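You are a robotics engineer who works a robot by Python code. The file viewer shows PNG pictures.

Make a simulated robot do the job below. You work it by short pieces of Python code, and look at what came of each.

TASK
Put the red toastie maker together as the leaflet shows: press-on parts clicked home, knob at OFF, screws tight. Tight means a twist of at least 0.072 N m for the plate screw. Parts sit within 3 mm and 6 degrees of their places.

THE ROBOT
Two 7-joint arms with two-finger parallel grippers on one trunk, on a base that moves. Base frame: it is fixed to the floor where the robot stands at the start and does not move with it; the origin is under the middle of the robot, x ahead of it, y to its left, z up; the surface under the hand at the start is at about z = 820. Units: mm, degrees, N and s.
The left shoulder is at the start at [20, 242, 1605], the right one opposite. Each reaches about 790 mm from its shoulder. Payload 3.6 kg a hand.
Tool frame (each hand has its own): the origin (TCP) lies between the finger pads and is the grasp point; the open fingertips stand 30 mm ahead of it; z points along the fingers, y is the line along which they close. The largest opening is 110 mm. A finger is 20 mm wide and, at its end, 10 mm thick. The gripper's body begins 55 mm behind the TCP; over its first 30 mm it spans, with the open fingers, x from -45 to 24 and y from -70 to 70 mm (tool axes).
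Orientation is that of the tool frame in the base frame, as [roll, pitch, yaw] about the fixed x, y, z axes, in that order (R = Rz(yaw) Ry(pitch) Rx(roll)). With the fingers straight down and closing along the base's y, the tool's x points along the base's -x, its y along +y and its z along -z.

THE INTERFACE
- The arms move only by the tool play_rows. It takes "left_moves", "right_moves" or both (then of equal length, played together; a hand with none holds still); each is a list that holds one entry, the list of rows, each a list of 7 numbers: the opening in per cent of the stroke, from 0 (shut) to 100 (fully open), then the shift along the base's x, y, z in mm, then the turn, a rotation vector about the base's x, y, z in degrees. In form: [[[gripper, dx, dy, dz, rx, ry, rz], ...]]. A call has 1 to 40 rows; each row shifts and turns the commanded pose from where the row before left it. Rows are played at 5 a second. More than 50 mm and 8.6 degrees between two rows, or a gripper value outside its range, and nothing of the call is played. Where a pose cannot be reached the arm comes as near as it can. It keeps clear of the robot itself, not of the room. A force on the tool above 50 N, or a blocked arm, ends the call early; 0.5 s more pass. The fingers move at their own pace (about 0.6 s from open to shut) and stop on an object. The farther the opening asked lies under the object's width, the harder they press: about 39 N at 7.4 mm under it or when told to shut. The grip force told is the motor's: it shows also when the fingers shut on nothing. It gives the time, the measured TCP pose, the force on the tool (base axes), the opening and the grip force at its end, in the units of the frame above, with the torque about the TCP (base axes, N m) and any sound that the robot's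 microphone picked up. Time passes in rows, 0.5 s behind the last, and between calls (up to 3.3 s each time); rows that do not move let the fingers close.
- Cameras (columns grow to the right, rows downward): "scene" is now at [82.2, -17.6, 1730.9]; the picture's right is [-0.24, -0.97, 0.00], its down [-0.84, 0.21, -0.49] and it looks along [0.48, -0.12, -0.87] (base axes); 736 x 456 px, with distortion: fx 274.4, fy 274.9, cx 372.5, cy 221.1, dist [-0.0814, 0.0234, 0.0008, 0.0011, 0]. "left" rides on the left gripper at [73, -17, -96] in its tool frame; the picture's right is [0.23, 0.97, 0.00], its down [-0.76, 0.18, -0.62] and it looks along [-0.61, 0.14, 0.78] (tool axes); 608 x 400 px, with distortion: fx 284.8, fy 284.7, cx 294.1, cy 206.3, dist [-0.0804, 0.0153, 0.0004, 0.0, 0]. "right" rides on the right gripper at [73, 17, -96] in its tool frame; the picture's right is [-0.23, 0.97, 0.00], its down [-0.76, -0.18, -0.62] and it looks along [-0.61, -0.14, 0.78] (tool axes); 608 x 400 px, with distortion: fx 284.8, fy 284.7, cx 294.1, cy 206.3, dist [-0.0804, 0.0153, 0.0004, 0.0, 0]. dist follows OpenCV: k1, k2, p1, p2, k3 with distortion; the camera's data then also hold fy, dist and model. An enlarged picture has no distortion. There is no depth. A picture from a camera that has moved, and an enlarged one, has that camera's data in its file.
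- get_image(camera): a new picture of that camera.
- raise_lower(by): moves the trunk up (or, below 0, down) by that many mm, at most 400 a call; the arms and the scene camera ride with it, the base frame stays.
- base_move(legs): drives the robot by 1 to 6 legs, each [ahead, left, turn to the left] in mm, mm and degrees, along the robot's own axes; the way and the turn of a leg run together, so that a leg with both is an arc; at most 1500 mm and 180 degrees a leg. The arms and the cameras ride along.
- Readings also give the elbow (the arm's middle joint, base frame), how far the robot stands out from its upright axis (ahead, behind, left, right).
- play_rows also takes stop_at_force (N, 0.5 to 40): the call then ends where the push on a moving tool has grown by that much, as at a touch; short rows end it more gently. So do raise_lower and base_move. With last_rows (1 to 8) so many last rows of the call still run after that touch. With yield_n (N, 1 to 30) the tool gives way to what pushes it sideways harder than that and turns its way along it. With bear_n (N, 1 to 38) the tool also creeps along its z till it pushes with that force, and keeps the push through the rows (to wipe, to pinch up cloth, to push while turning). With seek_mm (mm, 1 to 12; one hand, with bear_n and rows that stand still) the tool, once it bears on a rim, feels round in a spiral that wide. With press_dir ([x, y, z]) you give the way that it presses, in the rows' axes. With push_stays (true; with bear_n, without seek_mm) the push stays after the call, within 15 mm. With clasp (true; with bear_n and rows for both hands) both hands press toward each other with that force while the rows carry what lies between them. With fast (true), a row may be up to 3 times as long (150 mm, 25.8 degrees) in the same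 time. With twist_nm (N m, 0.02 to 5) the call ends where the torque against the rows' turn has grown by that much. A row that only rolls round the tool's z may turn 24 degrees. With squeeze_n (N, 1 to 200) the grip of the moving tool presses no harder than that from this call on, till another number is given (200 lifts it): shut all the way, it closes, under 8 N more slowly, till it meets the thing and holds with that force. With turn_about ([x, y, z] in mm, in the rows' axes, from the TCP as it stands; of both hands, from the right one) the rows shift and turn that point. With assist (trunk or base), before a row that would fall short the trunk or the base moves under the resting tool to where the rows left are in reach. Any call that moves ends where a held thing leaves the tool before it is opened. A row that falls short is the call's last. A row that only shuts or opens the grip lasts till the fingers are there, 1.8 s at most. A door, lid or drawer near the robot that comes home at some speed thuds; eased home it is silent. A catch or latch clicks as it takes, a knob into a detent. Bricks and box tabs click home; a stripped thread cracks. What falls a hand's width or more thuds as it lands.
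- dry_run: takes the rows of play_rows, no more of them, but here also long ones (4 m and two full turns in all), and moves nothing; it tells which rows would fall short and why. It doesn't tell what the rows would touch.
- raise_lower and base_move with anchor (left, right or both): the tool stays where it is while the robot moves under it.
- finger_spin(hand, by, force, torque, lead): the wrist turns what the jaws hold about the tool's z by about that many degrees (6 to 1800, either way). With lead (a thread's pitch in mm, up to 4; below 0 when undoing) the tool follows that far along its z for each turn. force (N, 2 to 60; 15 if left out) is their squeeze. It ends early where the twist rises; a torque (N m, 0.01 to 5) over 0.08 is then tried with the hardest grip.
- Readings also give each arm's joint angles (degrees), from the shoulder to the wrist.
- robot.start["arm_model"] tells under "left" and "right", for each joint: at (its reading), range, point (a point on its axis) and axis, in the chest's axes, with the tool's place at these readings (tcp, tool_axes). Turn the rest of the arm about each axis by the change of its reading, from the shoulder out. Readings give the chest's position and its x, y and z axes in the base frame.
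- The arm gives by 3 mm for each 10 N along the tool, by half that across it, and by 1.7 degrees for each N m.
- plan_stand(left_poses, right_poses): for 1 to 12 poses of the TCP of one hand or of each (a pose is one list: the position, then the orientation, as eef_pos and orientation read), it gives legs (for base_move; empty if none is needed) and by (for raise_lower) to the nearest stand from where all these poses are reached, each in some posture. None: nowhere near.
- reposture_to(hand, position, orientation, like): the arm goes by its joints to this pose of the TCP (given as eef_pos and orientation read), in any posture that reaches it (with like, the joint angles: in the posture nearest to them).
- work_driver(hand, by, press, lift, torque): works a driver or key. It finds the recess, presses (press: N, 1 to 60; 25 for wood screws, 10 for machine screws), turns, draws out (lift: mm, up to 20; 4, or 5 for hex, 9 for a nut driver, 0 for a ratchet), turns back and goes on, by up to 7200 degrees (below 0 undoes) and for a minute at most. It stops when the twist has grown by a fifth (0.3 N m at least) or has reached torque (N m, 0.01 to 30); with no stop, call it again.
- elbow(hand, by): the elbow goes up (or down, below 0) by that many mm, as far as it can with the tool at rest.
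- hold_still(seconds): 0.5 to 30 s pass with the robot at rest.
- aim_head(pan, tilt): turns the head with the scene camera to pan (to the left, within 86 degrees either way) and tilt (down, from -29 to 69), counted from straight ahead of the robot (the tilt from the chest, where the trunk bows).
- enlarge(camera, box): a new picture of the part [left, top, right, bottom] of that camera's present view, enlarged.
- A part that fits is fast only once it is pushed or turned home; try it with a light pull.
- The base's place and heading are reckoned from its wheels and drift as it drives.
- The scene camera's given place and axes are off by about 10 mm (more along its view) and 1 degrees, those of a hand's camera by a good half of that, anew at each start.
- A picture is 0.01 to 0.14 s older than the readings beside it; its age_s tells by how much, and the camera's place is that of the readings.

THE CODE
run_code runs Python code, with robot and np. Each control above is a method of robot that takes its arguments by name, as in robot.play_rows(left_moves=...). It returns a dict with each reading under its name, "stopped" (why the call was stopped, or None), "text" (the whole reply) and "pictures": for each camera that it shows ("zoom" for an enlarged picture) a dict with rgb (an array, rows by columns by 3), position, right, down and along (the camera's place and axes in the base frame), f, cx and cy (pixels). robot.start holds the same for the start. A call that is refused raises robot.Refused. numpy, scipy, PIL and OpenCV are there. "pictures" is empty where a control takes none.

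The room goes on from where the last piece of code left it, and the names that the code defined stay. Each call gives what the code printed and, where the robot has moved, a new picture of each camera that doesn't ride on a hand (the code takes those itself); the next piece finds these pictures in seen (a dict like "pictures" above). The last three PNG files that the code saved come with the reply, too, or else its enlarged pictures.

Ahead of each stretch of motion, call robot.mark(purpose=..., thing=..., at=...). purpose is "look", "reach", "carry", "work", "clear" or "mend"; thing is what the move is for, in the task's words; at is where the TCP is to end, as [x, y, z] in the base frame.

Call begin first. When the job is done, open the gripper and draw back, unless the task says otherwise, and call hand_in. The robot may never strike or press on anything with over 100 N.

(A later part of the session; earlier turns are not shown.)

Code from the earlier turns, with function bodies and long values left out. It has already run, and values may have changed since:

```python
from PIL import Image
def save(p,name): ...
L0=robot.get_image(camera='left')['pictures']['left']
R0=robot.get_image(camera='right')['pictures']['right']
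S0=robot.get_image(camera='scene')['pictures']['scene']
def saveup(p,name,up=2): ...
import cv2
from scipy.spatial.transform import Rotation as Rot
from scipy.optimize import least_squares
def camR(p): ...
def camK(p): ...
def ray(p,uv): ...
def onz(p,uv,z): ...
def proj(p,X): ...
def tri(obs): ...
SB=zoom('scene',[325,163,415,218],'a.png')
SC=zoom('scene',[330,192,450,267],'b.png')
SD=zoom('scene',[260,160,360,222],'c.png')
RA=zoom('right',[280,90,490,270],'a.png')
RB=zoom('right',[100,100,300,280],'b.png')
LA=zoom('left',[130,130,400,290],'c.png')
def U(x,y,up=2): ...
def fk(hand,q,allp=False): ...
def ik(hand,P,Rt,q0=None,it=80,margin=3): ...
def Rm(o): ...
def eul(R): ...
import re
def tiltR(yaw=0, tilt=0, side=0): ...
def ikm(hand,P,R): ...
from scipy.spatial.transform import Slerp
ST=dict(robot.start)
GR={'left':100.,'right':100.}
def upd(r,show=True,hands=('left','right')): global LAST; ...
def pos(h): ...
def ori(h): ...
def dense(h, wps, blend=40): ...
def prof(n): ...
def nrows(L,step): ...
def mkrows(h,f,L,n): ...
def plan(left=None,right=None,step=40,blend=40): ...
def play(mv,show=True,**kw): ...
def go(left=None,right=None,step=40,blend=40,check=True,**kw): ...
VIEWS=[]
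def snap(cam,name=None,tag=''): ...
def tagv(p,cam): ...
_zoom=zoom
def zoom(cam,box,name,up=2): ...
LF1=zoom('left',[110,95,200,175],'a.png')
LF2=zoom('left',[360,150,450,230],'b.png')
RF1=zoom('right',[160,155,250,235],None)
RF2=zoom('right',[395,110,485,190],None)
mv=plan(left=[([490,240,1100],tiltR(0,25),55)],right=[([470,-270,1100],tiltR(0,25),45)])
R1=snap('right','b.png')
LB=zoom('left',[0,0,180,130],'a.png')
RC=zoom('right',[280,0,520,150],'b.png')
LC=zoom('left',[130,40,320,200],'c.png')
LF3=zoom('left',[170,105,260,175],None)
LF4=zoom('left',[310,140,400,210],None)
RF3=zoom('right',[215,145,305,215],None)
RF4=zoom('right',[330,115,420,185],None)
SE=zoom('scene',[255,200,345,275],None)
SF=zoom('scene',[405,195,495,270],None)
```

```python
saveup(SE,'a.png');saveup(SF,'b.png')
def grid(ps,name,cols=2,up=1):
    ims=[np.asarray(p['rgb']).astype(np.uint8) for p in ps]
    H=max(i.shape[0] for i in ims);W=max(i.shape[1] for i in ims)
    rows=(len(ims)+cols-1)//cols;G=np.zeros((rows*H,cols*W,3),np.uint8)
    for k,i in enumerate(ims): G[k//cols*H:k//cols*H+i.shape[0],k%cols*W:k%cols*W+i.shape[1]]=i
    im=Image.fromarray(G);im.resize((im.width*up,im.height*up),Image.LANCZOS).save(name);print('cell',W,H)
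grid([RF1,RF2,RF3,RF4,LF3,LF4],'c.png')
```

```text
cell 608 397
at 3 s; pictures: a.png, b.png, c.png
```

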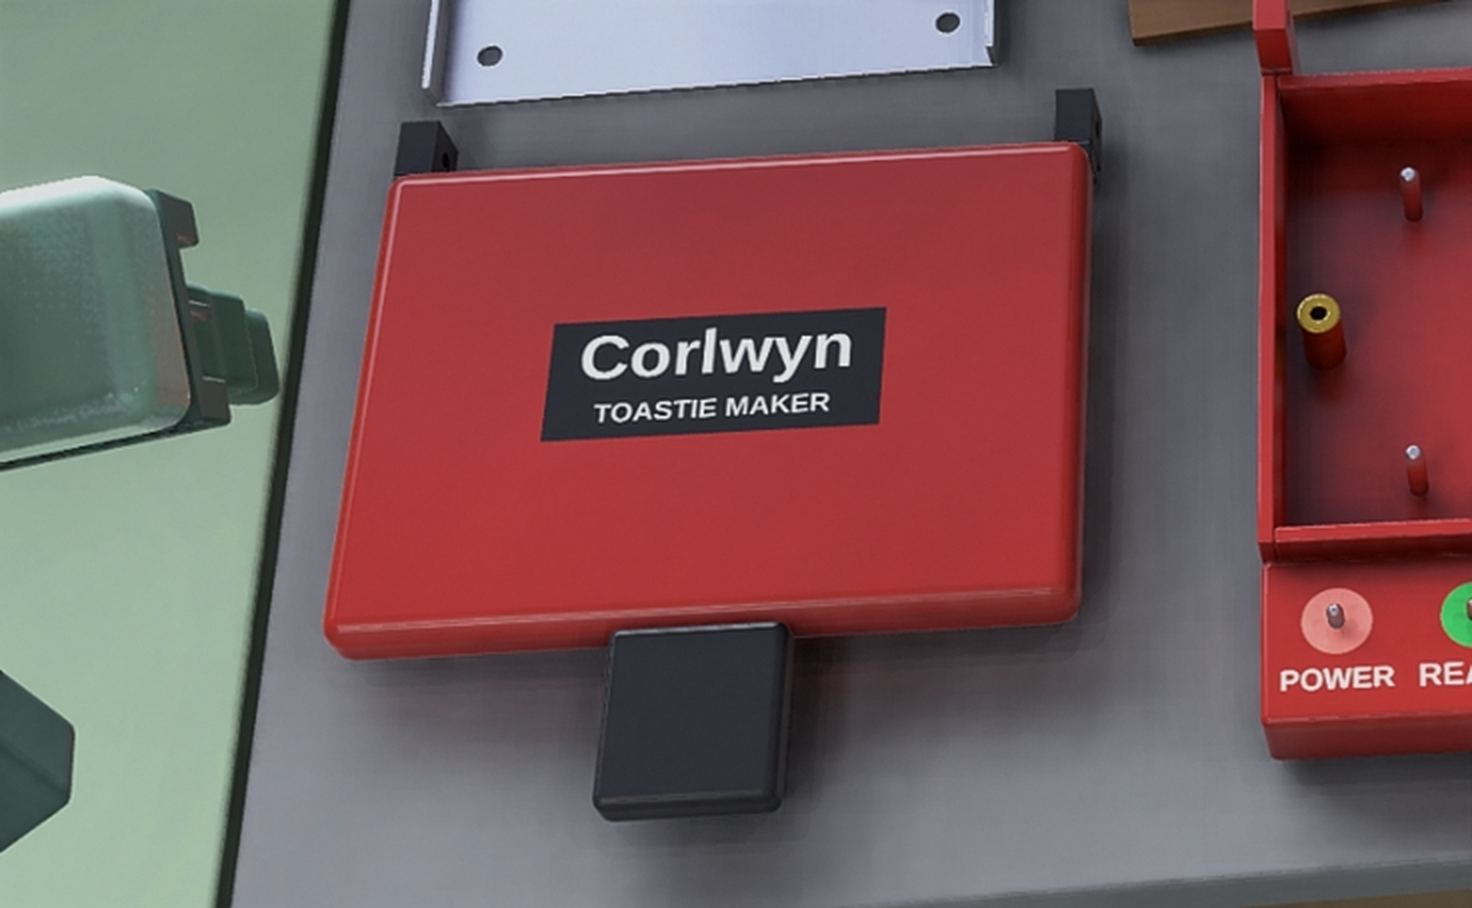

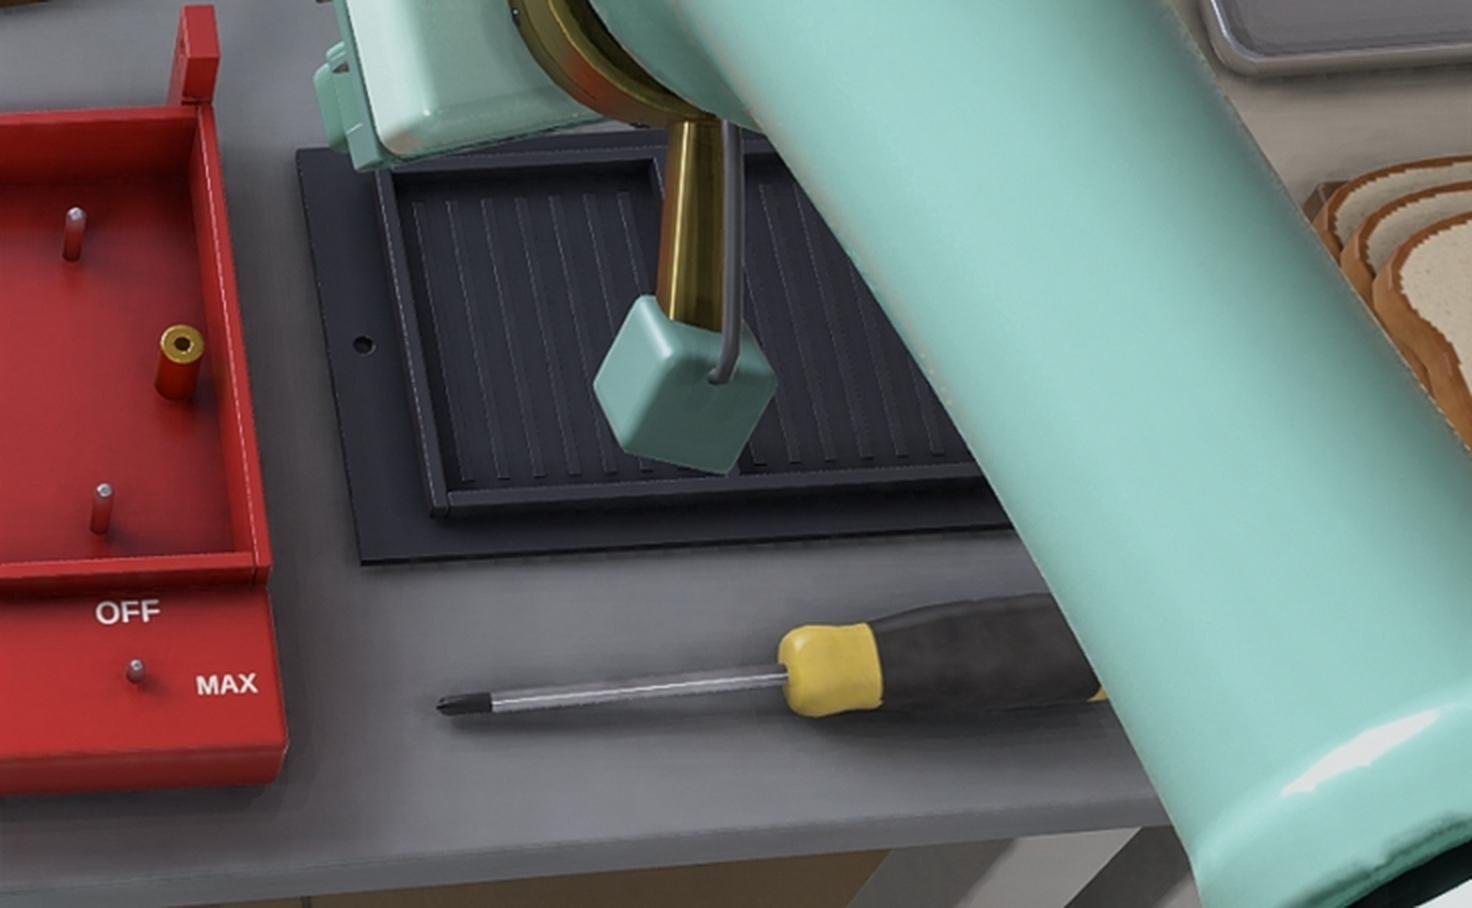

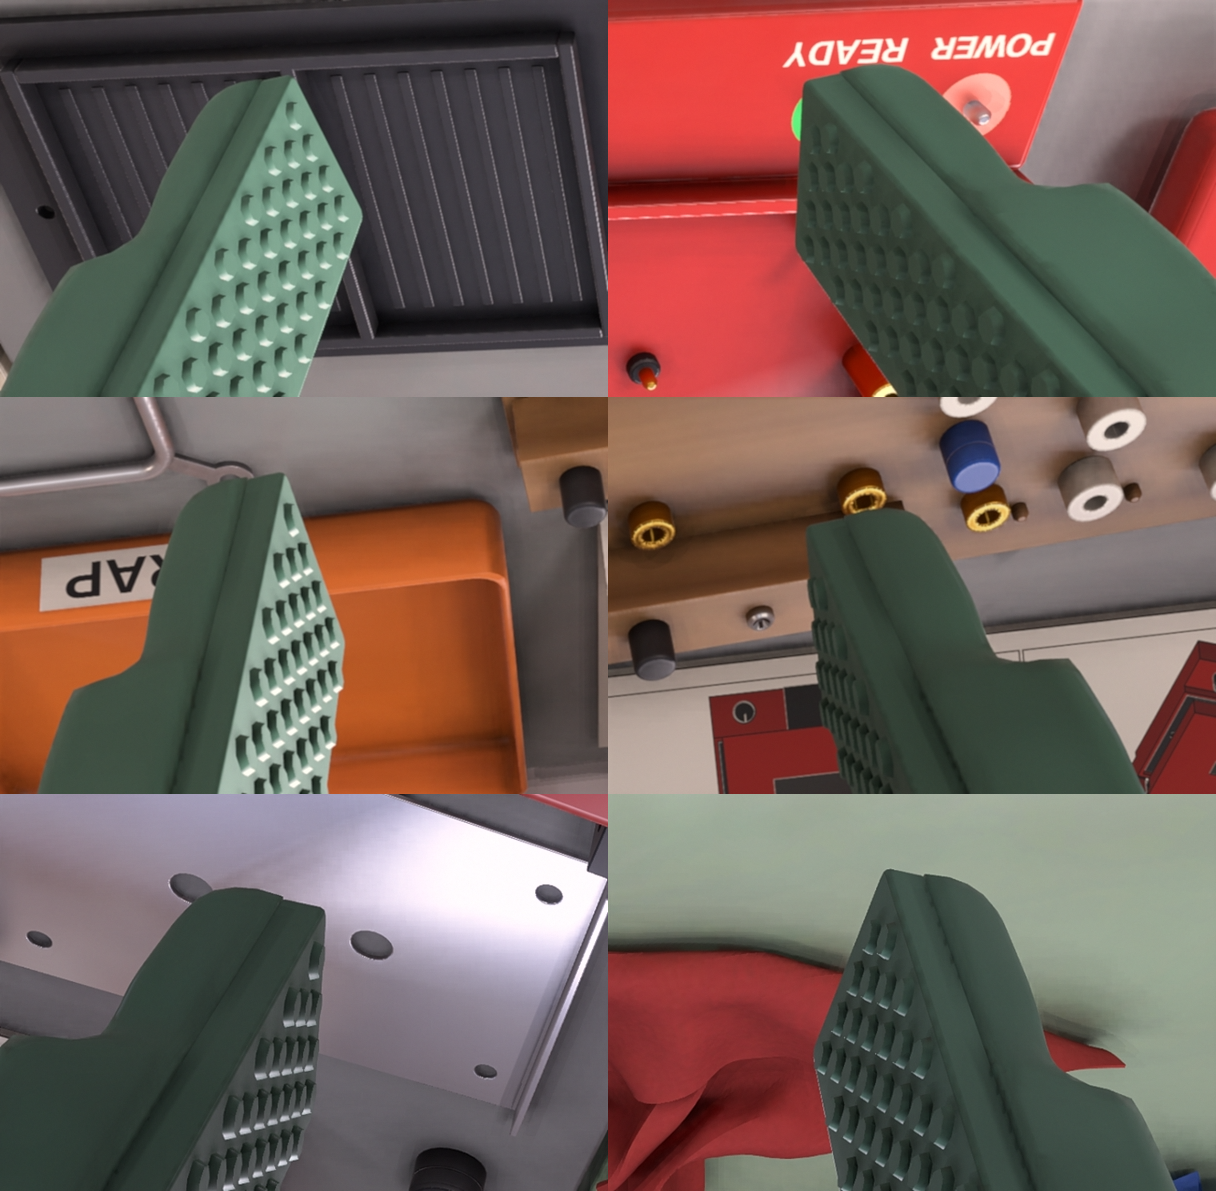

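```python
OBS=[]  # (view,name,uv,weight)
def add(p,d,up=2,w=1.0):
    for k,v in d.items(): OBS.append((p,k,U(v[0],v[1],up),w))
add(SB,dict(w1=(339,331),w2=(519,314),w3=(540,418),w4=(745,475),b1=(645,296),b2=(818,329),b3=(1080,297),b4=(1257,295),blue=(703,369),thermo=(389,517),red=(215,293),green=(183,479),s1=(813,196),s2=(939,179),boardBL=(80,303),boardFL=(123,660),boardFR=(1371,474),postBL=(497,844),postBR=(1153,815),lugL_BL=(285,575),lugL_BR=(327,573),lugL_FL=(285,647),lugL_FR=(329,645),lugR_BL=(1298,532),lugR_BR=(1341,531),lugR_FL=(1305,603),lugR_FR=(1349,601),p1=(1083,134),p2=(1226,112)))
add(LB,dict(postBL=(218,95),w4=(172,387),w3=(430,521),w2=(491,613),w1=(660,660),b2=(180,485),b1=(382,577),blue=(264,499),thermo=(550,497),green=(775,599),red=(783,722),s2=(56,575),s1=(186,607),boardFL=(833,468),boardBL=(923,752),lugL_FR=(402,415),lugL_FL=(456,436),lugL_BL=(484,503),rFR=(1075,586),labFR=(1041,71),labBR=(1049,266)))
add(RC,dict(bossR=(195,179),bossL=(1096,107),pinR=(512,124),pinL=(753,103),postBR=(291,366),postBL=(865,317),w4=(502,614),w3=(626,645),w2=(608,706),w1=(729,689),b1=(517,716),b2=(412,704),b3=(233,733),b4=(116,741),blue=(508,682),thermo=(768,576),green=(897,592),boardFR=(44,627),lugL_FR=(973,505),lugL_FL=(1011,501),lugL_BL=(975,557),lugL_BR=(940,561),lugR_FR=(131,575),lugR_FL=(166,572),lugR_BL=(163,629),lugR_BR=(129,632),rFR=(1153,464),rBR=(991,671),rcR=(1194,562)))
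add(RA,dict(postBL=(712,548),postBR=(333,561),postFR=(340,352),bossR=(261,466),bossL=(816,447),pinL=(606,436),pinR=(458,441),power=(903,198),shaft=(339,200),w4=(515,711),boardFR=(185,703),lugR_BR=(225,718),lugR_BL=(250,717),plholeL=(106,455)))
add(LA,dict(postFL=(293,404),bossL=(341,516),pinL=(153,435),power=(386,328),ready=(264,289),labFR=(686,562),labFL=(909,628),labBR=(652,620)))
add(SC,dict(postFL=(319,550),bossL=(223,410),pinL=(475,417),pinR=(659,408),power=(239,709),ready=(381,703)))
add(SF,dict(bossR=(182,344),postFR=(104,490),shaft=(136,666),plholeL=(364,345)))
add(SE,dict(labBL=(555,323),labBR=(886,307),labFL=(541,441),labFR=(879,423)))
add(SD,dict(rBL=(324,372),rBR=(853,335),rFL=(294,654),rFR=(846,613),rcL=(479,498),rcR=(681,484),knob=(329,145)))
add(LC,dict(rFR=(332,272),rBR=(345,460),rFL=(783,422),rBL=(728,574),rcL=(631,465),labBL=(724,153),labFL=(761,14),knob=(693,683)))
add(RF4,dict(p1=(655-608,662-397),s2=(760-608,620-397)),1); add(RF3,dict(p2=(585,517-397)),1)
add(R1,dict(plholeL=(528,52)),2,1)
FOB=[(LF1,1,-1,U(702,199)),(LF1,-1,-1,U(724,572)),(LF2,1,1,U(530,138)),(LF2,-1,1,U(370,441)),(LF3,1,-1,(325,113)),(LF4,1,1,(280,75)),(LF4,-1,1,(205,269)),
(RF1,1,-1,(292,75)),(RF1,-1,-1,(363,215)),(RF2,1,1,(197,82)),(RF2,-1,1,(188,250)),(RF3,1,-1,(285,76)),(RF3,-1,-1,(344,245)),(RF4,1,1,(199,128))]
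CAL={c:np.zeros(6) for c in('left','right','scene')}   # rotvec(deg), shift(mm) in the camera's own axes
def campose(p,cal=None):
    c=(cal or CAL)[p['cam']];R=camR(p)
    return np.array(p['position'],float)+R@c[3:], R@Rot.from_rotvec(c[:3],degrees=True).as_matrix()
def norm_uv(p,uv):
    v=camR(p).T@ray(p,uv);return v[:2]/v[2]
for p in (SB,SC,SD,S0): p['cam']='scene'
def bundle(OBS,FOB,verbose=True):
    names=sorted({o[1] for o in OBS});names=[n for n in names if len({tuple(o[0]['position']) for o in OBS if o[1]==n})>1]
    ob=[o for o in OBS if o[1] in names];ix={n:i for i,n in enumerate(names)}
    X0=np.array([tri([(o[0],o[2]) for o in ob if o[1]==n])[0] for n in names]);X0[:,2]=np.clip(X0[:,2],820,900)
    cams=['left','right','scene']
    Rc=np.array([camR(o[0]) for o in ob]);Pc=np.array([o[0]['position'] for o in ob],float);ci=np.array([cams.index(o[0]['cam']) for o in ob]);pi=np.array([ix[o[1]] for o in ob]);nu=np.array([norm_uv(o[0],o[2]) for o in ob]);W=np.array([o[3] for o in ob])
    fR=np.array([camR(o[0]) for o in FOB]);fP=np.array([o[0]['position'] for o in FOB],float);fi=np.array([cams.index(o[0]['cam']) for o in FOB]);fn=np.array([norm_uv(o[0],o[3]) for o in FOB])
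    def res(x):
        c=x[:18].reshape(3,6);a,zt,dw=x[18:21];X=x[21:].reshape(-1,3);dR=Rot.from_rotvec(c[:,:3],degrees=True).as_matrix()
        q=np.einsum('nji,nj->ni',Rc,X[pi]-Pc)-c[ci,3:];q=np.einsum('nji,nj->ni',dR[ci],q)
        r1=((q[:,:2]/q[:,2:]-nu)*W[:,None]/0.001).ravel()
        F=np.array([o[0]['P']+o[0]['R']@np.array([o[1]*a,o[2]*(o[0]['w']/2+dw),zt]) for o in FOB])
        q=np.einsum('nji,nj->ni',fR,F-fP)-c[fi,3:];q=np.einsum('nji,nj->ni',dR[fi],q)
        r2=((q[:,:2]/q[:,2:]-fn)/0.002).ravel()
        return np.r_[r1,r2,(c[:,:3]/0.7).ravel(),(c[:,3:]/7).ravel(),(a-10)/1,(zt-30)/0.3,dw/0.7]
    s=least_squares(res,np.r_[np.zeros(18),10,30,0,X0.ravel()],loss='soft_l1')
    r=res(s.x);cal={c:s.x[6*i:6*i+6] for i,c in enumerate(cams)}
    if verbose:
        print(cal,s.x[18:21]);r1=r[:2*len(ob)].reshape(-1,2);print('rms mrad',np.sqrt((r1**2).mean()),'finger',r[2*len(ob):2*len(ob)+2*len(FOB)].round(1))
        for o,e in zip(ob,r1):
            if np.linalg.norm(e)>2.5: print('  off',o[0]['cam'],o[1],e)
    return cal,{n:s.x[21:].reshape(-1,3)[i] for n,i in ix.items()}
cal,PT=bundle(OBS,FOB)
for k,v in PT.items(): print(k,v)
```

```text
{'left': array([-0.16, -0.66, -0.38,  7.62,  3.42,  6.71]), 'right': array([-0.53,  0.12, -0.  , -9.96,  0.86, -4.18]), 'scene': array([ 0.35, -0.4 , -0.21, -3.02, -4.2 , 12.46])} [ 9.95 30.01  1.3 ]
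rms mrad 0.4115666693195056 finger [ 0.6 -1.6  1.  -1.1  3.2  0.4  2.3  1.6 -1.7  1.5 -3.9  0.9 -3.  -2.2  2.6 -0.1  2.6  0.3  0.1  0.4  0.1  0.7 -3.2 -1.  -2.1  0.2 -0.4 -0.6]
b1 [ 781.24 -142.66  837.06]
b2 [ 760.9  -182.49  837.19]
b3 [ 755.91 -248.59  837.52]
b4 [ 745.38 -291.36  838.42]
blue [ 750.09 -150.59  844.92]
boardBL [820.09  -4.65 828.92]
boardFL [712.33   1.77 824.17]
boardFR [ 694.35 -306.09  825.78]
bossL [579.88 -37.26 856.02]
bossR [ 542.57 -239.53  854.94]
green [748.9  -19.76 842.17]
knob [924.46 184.26 836.4 ]
labBL [630.61 188.14 855.32]
labBR [612.81  90.06 856.04]
labFL [591.74 194.88 855.43]
labFR [573.94  97.03 856.06]
lugL_BL [681.12 -38.38 891.23]
lugL_BR [679.59 -48.19 891.33]
lugL_FL [663.44 -35.32 890.  ]
lugL_FR [661.79 -45.42 889.57]
lugR_BL [ 640.77 -265.28  889.22]
lugR_BR [ 637.56 -274.72  890.62]
lugR_FL [ 621.9  -261.64  888.01]
lugR_FR [ 619.16 -270.89  889.06]
p1 [ 782.06 -254.76  867.71]
p2 [ 777.62 -290.82  872.2 ]
pinL [ 566.65 -110.7   843.49]
pinR [ 557.36 -165.58  842.11]
plholeL [ 542.78 -301.84  827.87]
postBL [622.43 -73.45 855.24]
postBR [ 595.53 -220.89  854.71]
postFL [527.59 -55.37 856.4 ]
postFR [ 500.42 -202.95  854.74]
power [479.94 -23.33 863.4 ]
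rBL [851.18 194.53 825.46]
rBR [828.3   46.67 826.41]
rFL [756.68 209.12 824.64]
rFR [733.95  60.92 825.2 ]
rcL [797.17 155.48 824.65]
rcR [787.99  99.86 825.95]
ready [471.96 -62.27 865.25]
red [804.8  -38.47 840.52]
s1 [ 786.62 -187.09  858.13]
s2 [ 784.8  -219.18  857.87]
shaft [ 440.65 -194.59  863.41]
thermo [726.53 -67.59 843.16]
w1 [785.65 -66.15 841.6 ]
w2 [ 780.57 -110.56  841.77]
w3 [ 747.86 -109.34  841.61]
w4 [ 719.38 -154.3   841.26]
at 3 s; pictures: none, as the robot has not moved
```

```python
CAL=cal
robot.mark(purpose='reach',thing='knob',at=[492,239,1000])
upd(robot.raise_lower(by=-90))
upd(robot.raise_lower(by=-310,anchor='both'))
print(LAST['text'])
```

```text
t 4.5 stopped: None | 
  left [ 491.   240.3 1012.1] [-179.9   24.9  179.9] F [-0.7 -0.2  0.2] T [ 0.02  0.01 -0.05] w 61.0 g 0.1 q [ 16.  12. -18.  75.  30. -74.  36.]
  right [ 470.2 -270.9 1009.8] [180.   24.7 179.9] F [0.6 0.5 0.9] T [-0.01 -0.01 -0.02] w 49.9 g 0.0 q [ 10.   7.  -4.  80.  28. -76.  24.]
t 8.2 stopped: None | right hand out of reach, approached as far as the arm can: row 1
  left [ 492.6  240.7 1011.2] [-180.    25.   179.9] F [-0.2 -0.4 -0.3] T [0.01 0.02 0.04] w 61.0 g 0.1 q [  24.    3.   -3.  112.   54. -137.   55.]
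  right [ 469.3 -269.  1010.3] [180.  25. 180.] F [-0.9  0.6 -0.8] T [ 0.    0.02 -0.01] w 49.9 g 0.0 q [  22.   -7.   11.  117.   48. -140.   40.]
clock: 8.2
left_eef_pos: [492.6, 240.7, 1011.2]
left_orientation: [-180.0, 25.0, 179.9]
left_force: [-0.2, -0.4, -0.3]
left_wrist_torque: [0.01, 0.02, 0.04]
left_gripper_width: 61.0
left_grip_force: 0.1
left_joint angles: [23.9, 2.9, -2.6, 112.3, 54.5, -136.7, 55.2]
left_elbow: [178.8, 254.8, 1014.4]
right_eef_pos: [469.3, -269.0, 1010.3]
right_orientation: [180.0, 25.0, 180.0]
right_force: [-0.9, 0.6, -0.8]
right_wrist_torque: [0.0, 0.02, -0.01]
right_gripper_width: 49.9
right_grip_force: 0.0
right_joint angles: [22.0, -7.4, 10.7, 117.0, 47.7, -139.8, 40.3]
right_elbow: [168.4, -207.8, 1008.0]
right hand out of reach, approached as far as the arm can: row 1
trunk travel left (down, up): [-407.0, 356.0]
robot x, y, heading: [1.3, -0.8, -0.1]
stands out: [513.0, 270.0, 304.0, 329.0]
chest position: [24.0, -0.2, 1294.5]
chest axes: [[0.9977, 0.0, -0.068], [0.0, 1.0, 0.0], [0.068, 0.0, 0.9977]]
head pan, tilt: [-13.7, 60.4]
at 8 s; pictures: scene
```

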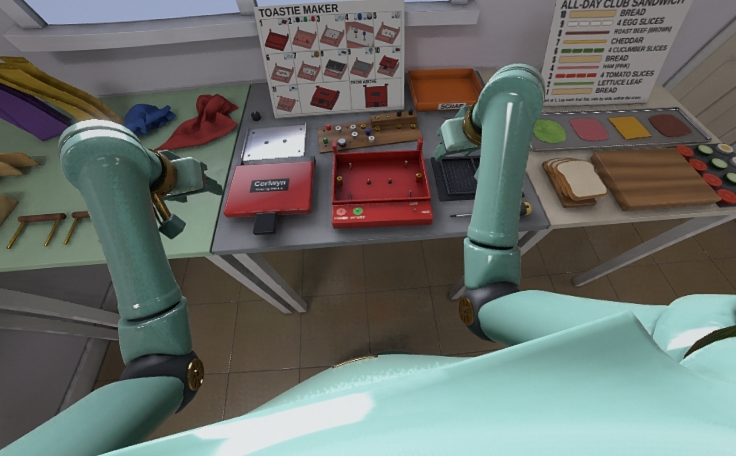

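```python
L2=snap('left');R2=snap('right');S2=snap('scene')
LB2=zoom('left',[0,0,200,150],'a.png');RC2=zoom('right',[280,0,560,150],'b.png')
S2a=zoom('scene',[310,105,440,185],None);S2b=zoom('scene',[310,150,440,230],None);S2c=zoom('scene',[215,100,345,180],None);S2d=zoom('scene',[210,155,340,240],None)
robot.mark(purpose='reach',thing='knob',at=[492,240,941])
upd(robot.raise_lower(by=-70))
print([l for l in LAST['text'].split('\n') if l.startswith(('chest','stands','left_elbow','right_elbow'))])
L3=snap('left');R3=snap('right');S3=snap('scene')
```

```text
t 9.6 stopped: None | 
  left [490.2 239.4 941.6] [-180.   25.  180.] F [-0.3  0.  -0.1] T [ 0.   -0.02 -0.01] w 61.0 g 0.1 q [  24.    1.   -1.  117.   56. -141.   56.]
  right [ 470.6 -269.9  941.5] [180.  25. 180.] F [ 0.3  0.7 -0.4] T [-0.04  0.   -0.01] w 49.9 g 0.1 q [  23.   -9.   12.  121.   49. -144.   41.]
['left_elbow: [183.2, 245.6, 930.3]', 'right_elbow: [172.7, -194.1, 932.7]', 'stands out: [512.0, 270.0, 297.0, 330.0]', 'chest position: [41.8, -0.1, 1223.4]', 'chest axes: [[0.9932, 0.0, -0.1163], [0.0, 1.0, 0.0001], [0.1163, -0.0001, 0.9932]]']
at 10 s; pictures: scene, a.png, b.png
```

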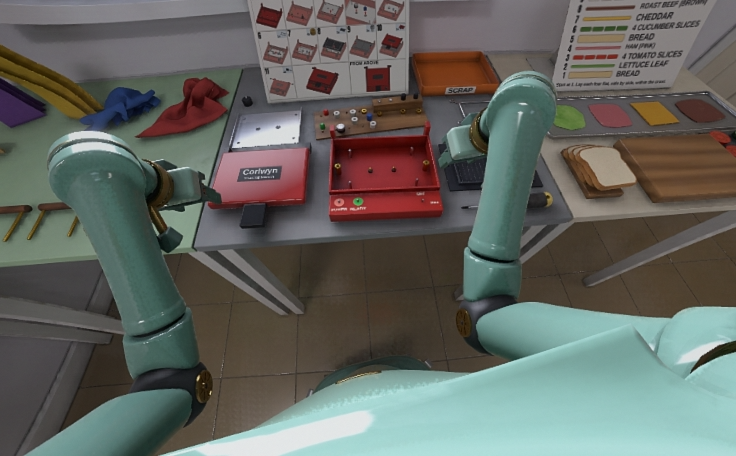

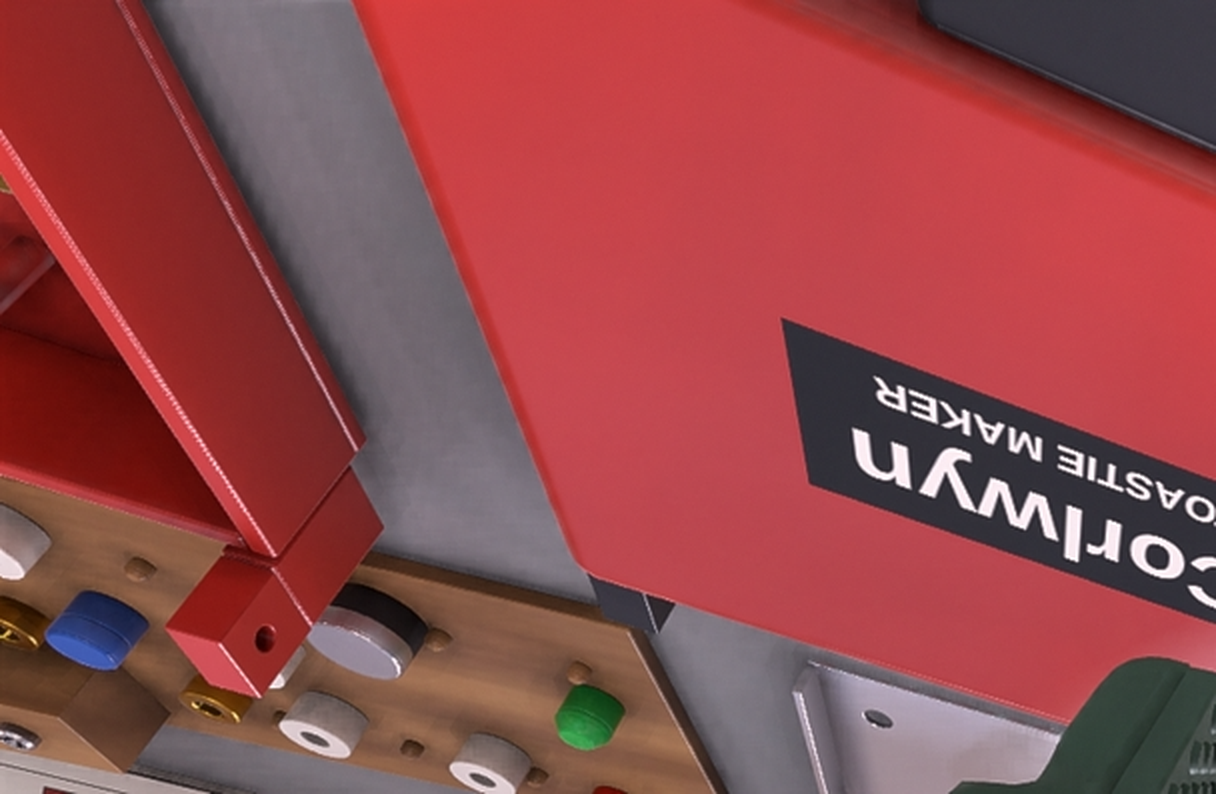

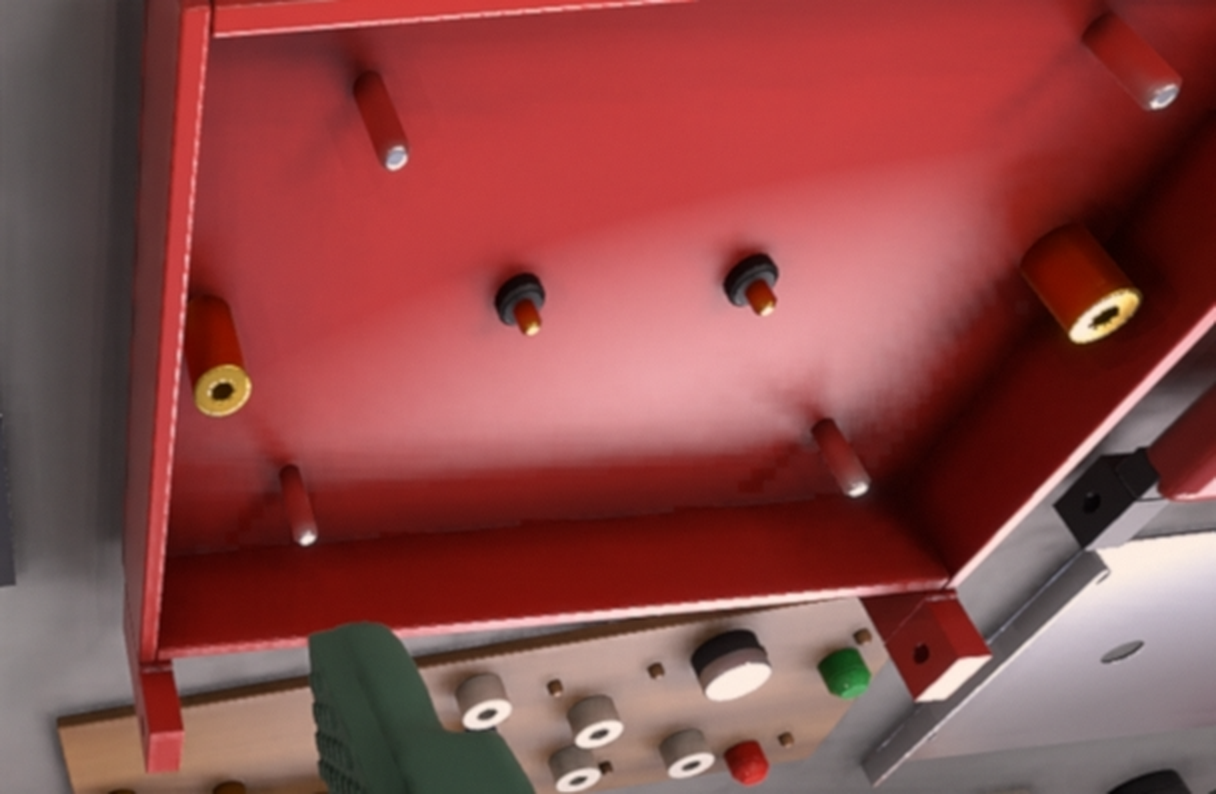

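```python
LB3=zoom('left',[0,0,240,170],'a.png');RC3=zoom('right',[280,0,590,190],'b.png');RD3=zoom('right',[20,0,310,190],'c.png')
S3a=zoom('scene',[305,85,445,170],None);S3b=zoom('scene',[315,125,455,225],None)
```

```text
at 10 s; pictures: a.png, b.png, c.png
```

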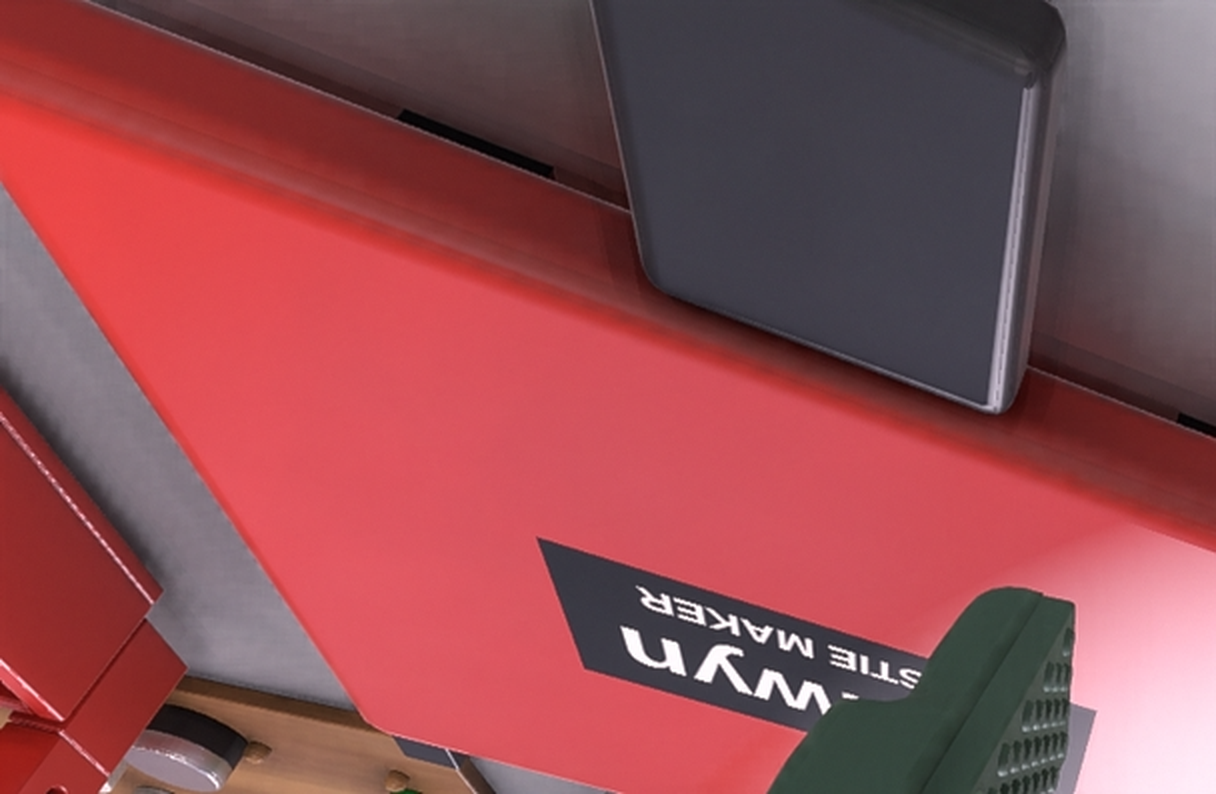

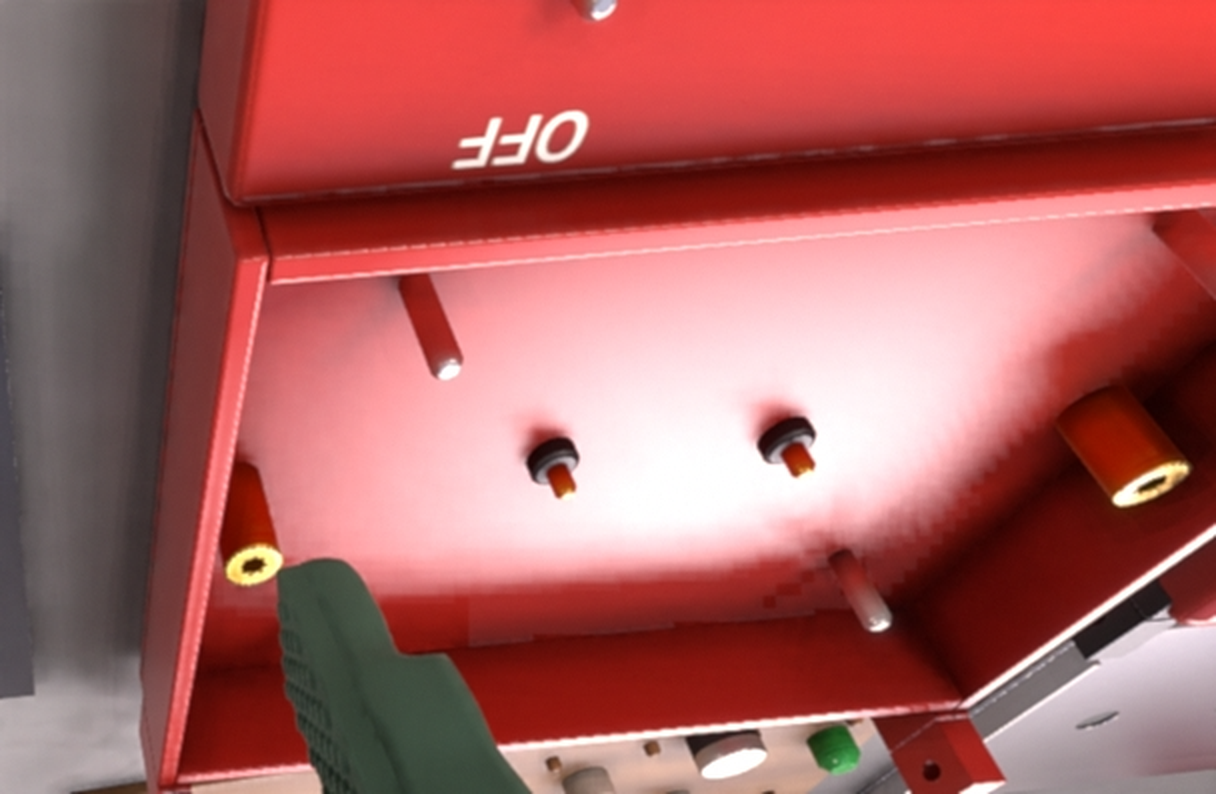

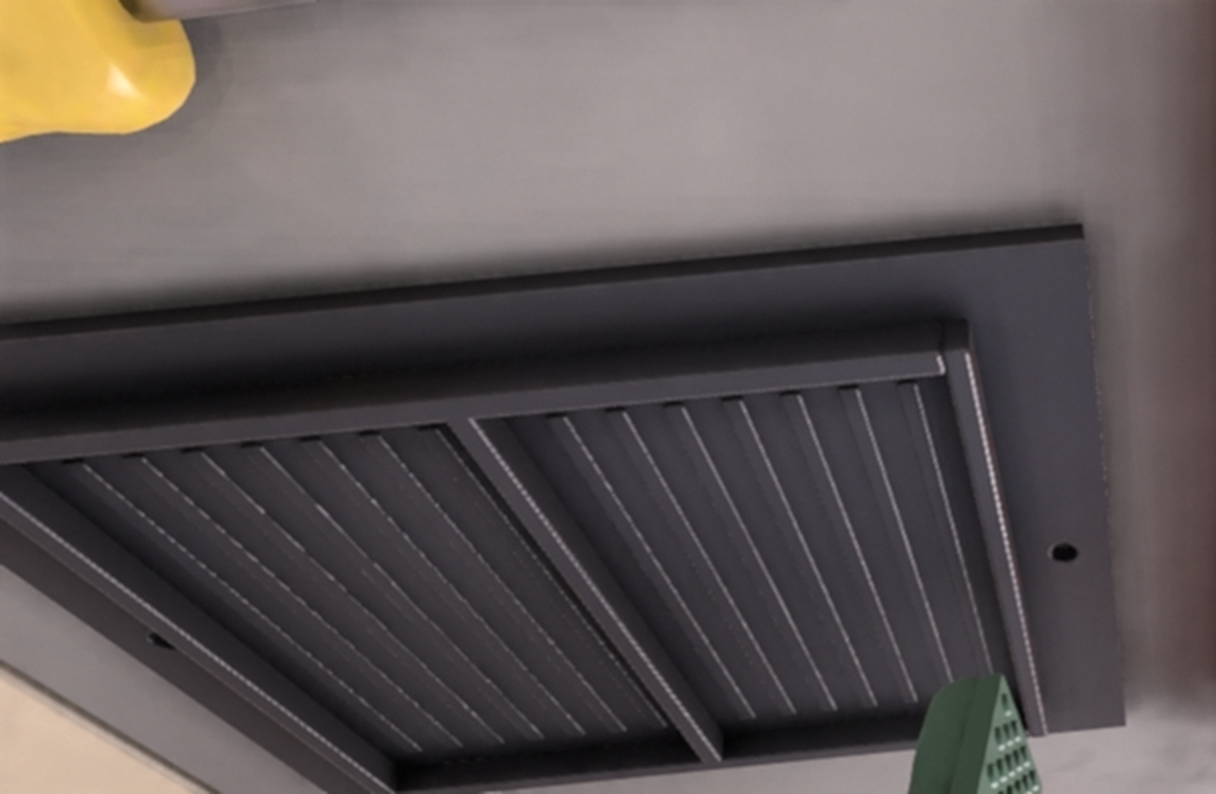

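```python
add(LB2,dict(labFR=(780,318),labBR=(809,484),lugL_FR=(164,628),lugL_FL=(219,644),lugL_BL=(260,697),w2=(318,738),w1=(482,778),blue=(83,649),thermo=(356,650),green=(585,735),rFR=(878,719),s1=(15,742),boardFL=(630,628)))
add(RC2,dict(postFR=(396,157),postFL=(1163,95),postBR=(306,537),postBL=(857,487),bossR=(222,390),bossL=(1105,316),pinR=(531,327),pinL=(766,308),w4=(487,713),w3=(599,734),w2=(579,779),w1=(691,764),thermo=(737,680),boardFR=(57,723),lugL_FR=(955,660),lugL_FL=(991,655),lugL_BL=(948,697),lugL_BR=(916,702),rcR=(1122,652),lugR_BR=(147,772),lugR_BL=(180,769)))
add(LB3,dict(labFR=(537,537),labBR=(584,668),labFL=(1096,710),thermo=(171,768)))
add(RC3,dict(postFR=(449,369),postBL=(879,624),bossR=(254,565),bossL=(1152,484),pinR=(566,492),pinL=(804,471),shaft=(601,9),thermo=(733,762),rcR=(1097,721)))
add(RD3,dict(plholeL=(1063,552)))
def vkey(p): return (p['cam'],)+tuple(np.round(p['position'],1))
def bundle2(OBS,FOB,verbose=True,sp=1.0,sr=0.1):
    names=sorted({o[1] for o in OBS});names=[n for n in names if len({vkey(o[0]) for o in OBS if o[1]==n})>1]
    ob=[o for o in OBS if o[1] in names];ix={n:i for i,n in enumerate(names)}
    X0=np.array([PT[n] if n in PT else tri([(o[0],o[2]) for o in ob if o[1]==n])[0] for n in names])
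    cams=['left','right','scene'];keys=list(dict.fromkeys(vkey(o[0]) for o in ob));nv=len(keys)
    vi=np.array([keys.index(vkey(o[0])) for o in ob])
    Rc=np.array([camR(o[0]) for o in ob]);Pc=np.array([o[0]['position'] for o in ob],float);ci=np.array([cams.index(o[0]['cam']) for o in ob]);pi=np.array([ix[o[1]] for o in ob]);nu=np.array([norm_uv(o[0],o[2]) for o in ob]);W=np.array([o[3] for o in ob])
    fR=np.array([camR(o[0]) for o in FOB]);fP=np.array([o[0]['position'] for o in FOB],float);fi=np.array([cams.index(o[0]['cam']) for o in FOB]);fn=np.array([norm_uv(o[0],o[3]) for o in FOB])
    def res(x):
        c=x[:18].reshape(3,6);a,zt,dw=x[18:21];V=x[21:21+6*nv].reshape(-1,6);X=x[21+6*nv:].reshape(-1,3);dR=Rot.from_rotvec(c[:,:3],degrees=True).as_matrix()
        d=X[pi]-Pc-V[vi,3:];d=d-np.cross(np.radians(V[vi,:3]),d)
        q=np.einsum('nji,nj->ni',Rc,d)-c[ci,3:];q=np.einsum('nji,nj->ni',dR[ci],q)
        r1=((q[:,:2]/q[:,2:]-nu)*W[:,None]/0.0006).ravel()
        F=np.array([o[0]['P']+o[0]['R']@np.array([o[1]*a,o[2]*(o[0]['w']/2+dw),zt]) for o in FOB])
        q=np.einsum('nji,nj->ni',fR,F-fP)-c[fi,3:];q=np.einsum('nji,nj->ni',dR[fi],q)
        r2=((q[:,:2]/q[:,2:]-fn)/0.002).ravel()
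        return np.r_[r1,r2,(c[:,:3]/0.7).ravel(),(c[:,3:]/7).ravel(),(a-10)/1,(zt-30)/0.3,dw/0.7,(V[:,:3]/sr).ravel(),(V[:,3:]/sp).ravel()]
    s=least_squares(res,np.r_[CAL['left'],CAL['right'],CAL['scene'],10,30,0,np.zeros(6*nv),X0.ravel()],loss='soft_l1',x_scale='jac')
    r=res(s.x);cal={c:s.x[6*i:6*i+6] for i,c in enumerate(cams)};V=s.x[21:21+6*nv].reshape(-1,6)
    if verbose:
        print(cal,s.x[18:21]);r1=r[:2*len(ob)].reshape(-1,2);print('rms mrad',0.6*np.sqrt((r1**2).mean()),'finger',r[2*len(ob):2*len(ob)+2*len(FOB)].round(1))
        for o,e in zip(ob,r1):
            if np.linalg.norm(e)>3: print('  off',o[0]['cam'],o[1],e)
        for k,v in zip(keys,V):
            p=[o[0] for o in ob if vkey(o[0])==k][0];print(k[0],p.get('P'),v)
    return cal,{n:s.x[21+6*nv:].reshape(-1,3)[i] for n,i in ix.items()},dict(zip(keys,V))
cal2,PT2,VO=bundle2(OBS,FOB)
for k,v in PT2.items(): print(k,v)
```

```text
{'left': array([-0.1 , -0.28, -0.04,  6.47,  3.48,  7.27]), 'right': array([ -0.11,   0.21,  -0.01, -10.12,   1.83,  -2.9 ]), 'scene': array([ 0.06, -0.59, -0.19, -0.39, -7.98, 11.98])} [ 9.82 30.    1.01]
rms mrad 0.4521756582152678 finger [ 0.4 -0.4  0.7 -0.3  2.7 -0.2  2.2  0.5 -1.2  2.5 -4.5  0.6 -3.3 -2.9  2.2  0.1  1.9  0.4  0.3  0.3  0.4  0.5 -2.9 -1.1 -2.   0.1 -0.8 -0.6]
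  off left boardFL [-2.52  6.16]
  off right green [-0.64 -3.97]
  off left labBR [-1.03  3.16]
scene None [ 0.01 -0.    0.01 -0.15 -0.03  0.28]
left [ 492.3  239.2 1097.8] [-0.03  0.01  0.02 -0.78 -0.47  0.74]
right [ 468.  -269.4 1101. ] [ 0.1   0.02 -0.07  0.58 -0.18 -0.88]
right [ 354.1 -209.1 1114.8] [-0.01 -0.04  0.06 -0.39 -0.43  1.43]
left [ 279.8   49.6 1104.1] [ 0.01  0.03 -0.03 -0.06 -0.16 -0.21]
scene None [-0.01 -0.   -0.    0.32  0.   -0.34]
left [ 492.6  240.7 1011.2] [-0.05 -0.08 -0.15 -0.35  1.87 -0.54]
right [ 469.3 -269.  1010.3] [-0.05  0.05  0.02 -0.47  0.36  0.67]
left [490.2 239.4 941.6] [ 0.05  0.03  0.07  0.94 -0.53 -0.25]
right [ 470.6 -269.9  941.5] [-0.01 -0.01 -0.01  0.51  0.46 -0.35]
b1 [ 782.33 -141.32  832.88]
b2 [ 762.08 -181.28  832.86]
b3 [ 757.06 -247.64  832.94]
b4 [ 746.52 -290.57  833.77]
blue [ 751.34 -149.32  840.82]
boardBL [820.67  -2.73 825.81]
boardFL [710.74   4.87 825.48]
boardFR [ 694.94 -305.6   821.91]
bossL [580.23 -35.83 853.64]
bossR [ 542.17 -238.97  853.45]
green [749.16 -18.24 838.52]
knob [924.63 186.84 834.3 ]
labBL [630.3  189.57 854.19]
labBR [612.39  91.42 854.91]
labFL [591.08 196.26 854.88]
labFR [573.57  98.26 854.74]
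lugL_BL [681.82 -37.49 888.28]
lugL_BR [680.33 -47.15 888.66]
lugL_FL [663.78 -34.35 887.71]
lugL_FR [662.31 -44.35 887.39]
lugR_BL [ 639.93 -264.44  887.7 ]
lugR_BR [ 637.72 -274.02  888.03]
lugR_FL [ 622.29 -261.03  885.18]
lugR_FR [ 619.52 -270.29  886.27]
p1 [ 783.47 -253.92  863.06]
p2 [ 778.91 -290.15  867.59]
pinL [ 567.39 -109.3   839.93]
pinR [ 557.74 -164.47  839.1 ]
plholeL [ 542.97 -301.43  824.85]
postBL [622.72 -72.23 852.61]
postBR [ 595.67 -220.18  852.18]
postFL [528.09 -54.3  852.4 ]
postFR [ 500.49 -202.47  852.43]
power [479.56 -21.88 861.47]
rBL [850.95 196.98 823.8 ]
rBR [829.13  48.55 822.95]
rFL [755.91 211.3  823.71]
rFR [734.33  62.61 822.55]
rcL [796.84 157.72 823.  ]
rcR [788.9  101.98 822.56]
ready [472.68 -61.38 861.08]
red [805.46 -36.73 837.27]
s1 [ 787.47 -185.51  854.37]
s2 [ 786.28 -218.17  853.23]
shaft [ 441.56 -194.29  859.84]
thermo [726.94 -66.05 839.96]
w1 [786.08 -64.58 837.9 ]
w2 [ 781.56 -108.96  837.55]
w3 [ 748.73 -108.    837.97]
w4 [ 720.23 -153.02  837.51]
at 10 s; pictures: none, as the robot has not moved
```

```python
CAL=cal2;PT=PT2
def cray(p,uv):
    o,R=campose(p)
    if 'fix' in p: o,R=p['fix']
    v=R@np.r_[norm_uv(p,uv),1];return o,v/np.linalg.norm(v)
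def cz(p,uv,z):
    o,v=cray(p,uv);return o+v*(z-o[2])/v[2]
def cproj(p,X):
    o,R=p['fix'] if 'fix' in p else campose(p)
    c=(np.atleast_2d(np.array(X,float))-o)@R
    d=p.get('dist',None); d=np.zeros(5) if d is None else np.array(d,float)
    return cv2.projectPoints(c.reshape(-1,3),np.zeros(3),np.zeros(3),camK(p),d)[0][:,0].squeeze()
def ctri(obs):
    A=np.zeros((3,3));b=np.zeros(3);rs=[cray(p,uv) for p,uv in obs]
    for o,v in rs: M=np.eye(3)-np.outer(v,v);A+=M;b+=M@o
    X=np.linalg.solve(A,b);return X,np.array([np.linalg.norm(np.cross(X-o,v)) for o,v in rs])
O=np.mean([PT[k] for k in('postBL','postBR','postFL','postFR')],0);O[2]=0
d=PT['postBL']+PT['postFL']-PT['postBR']-PT['postFR'];YAW=np.degrees(np.arctan2(-d[0],d[1]));print(O,YAW)
def Rz(a): return Rot.from_euler('z',a,degrees=True).as_matrix()
def toT(X): return (np.array(X,float)-O)@Rz(YAW)
def toW(X): return np.array(X,float)@Rz(YAW).T+O
print(S3['position'])
for uv in ((380,370),(355,372),(430,370),(380,357)):
    print(uv,[cz(S3,uv,z).round(0) for z in (1000,820,700,300,100)])
for uv in ((197,247),(380,233),(567,221)): print('edge',toT(cz(S3,uv,821)))
MT={k:toT(v) for k,v in PT.items()}
for k,v in MT.items(): print(k,v)
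a=zoom('scene',[280,330,480,420],'a.png',1)
```

```text
[ 561.74 -137.3     0.  ] -10.456449963505744
[ 135.5  -17.6 1347.5]
(380, 370) [array([ 151.,  -27., 1000.]), array([152., -30., 820.]), array([153., -32., 700.]), array([156., -40., 300.]), array([158., -44., 100.])]
(355, 372) [array([ 155.,    1., 1000.]), array([159.,  12., 820.]), array([161.,  19., 700.]), array([170.,  44., 300.]), array([174.,  56., 100.])]
(430, 370) [array([ 138.,  -81., 1000.]), array([ 132., -113.,  820.]), array([ 129., -134.,  700.]), array([ 116., -205.,  300.]), array([ 110., -241.,  100.])]
(380, 357) [array([ 164.,  -30., 1000.]), array([172., -35., 820.]), array([178., -39., 700.]), array([196., -50., 300.]), array([205., -56., 100.])]
edge [-175.35  409.31  821.  ]
edge [-161.9    14.74  821.  ]
edge [-154.87 -407.07  821.  ]
b1 [217.66  36.08 832.88]
b2 [204.99  -6.9  832.86]
b3 [212.1  -73.06 832.94]
b4 [ 209.52 -117.2   833.77]
blue [188.63  22.59 840.82]
boardBL [230.2  179.33 825.81]
boardFL [120.72 166.85 825.48]
boardFR [ 161.53 -141.34  821.91]
bossL [ -0.23 103.14 853.64]
bossR [  -0.79 -103.54  853.45]
green [162.7  151.09 838.52]
knob [298.03 384.61 834.3 ]
labBL [  8.1  333.88 854.19]
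labBR [  8.3  234.11 854.91]
labFL [-31.69 333.34 854.88]
labFR [-31.12 233.79 854.74]
lugL_BL [ 99.97 119.94 888.28]
lugL_BR [100.26 110.17 888.66]
lugL_FL [ 81.66 119.76 887.71]
lugL_FR [ 82.03 109.65 887.39]
lugR_BL [  99.96 -110.84  887.7 ]
lugR_BR [  99.53 -120.66  888.03]
lugR_FL [  82.   -110.69  885.18]
lugR_FR [  80.96 -120.3   886.27]
p1 [239.21 -74.45 863.06]
p2 [ 241.3  -110.9   867.59]
pinL [  0.48  28.56 839.93]
pinR [  0.99 -27.45 839.1 ]
plholeL [  11.32 -164.81  824.85]
postBL [ 48.15  75.05 852.61]
postBR [ 48.41 -75.35 852.18]
postFL [-48.15  75.51 852.4 ]
postFR [-48.41 -75.2  852.43]
power [-101.76   98.59  861.47]
rBL [223.73 381.21 823.8 ]
rBR [229.22 231.28 822.95]
rFL [127.68 378.05 823.71]
rFR [133.44 227.91 822.55]
rcL [177.66 332.78 823.  ]
rcR [179.95 276.53 822.56]
ready [-101.36   58.49  861.08]
red [221.42 143.13 837.27]
s1 [230.73  -6.44 854.37]
s2 [235.49 -38.78 853.23]
shaft [-107.85  -77.86  859.84]
thermo [149.52 100.05 839.96]
w1 [207.42 112.23 837.9 ]
w2 [211.02  67.76 837.55]
w3 [178.57  62.74 837.97]
w4 [158.71  13.3  837.51]
at 10 s; pictures: a.png
```

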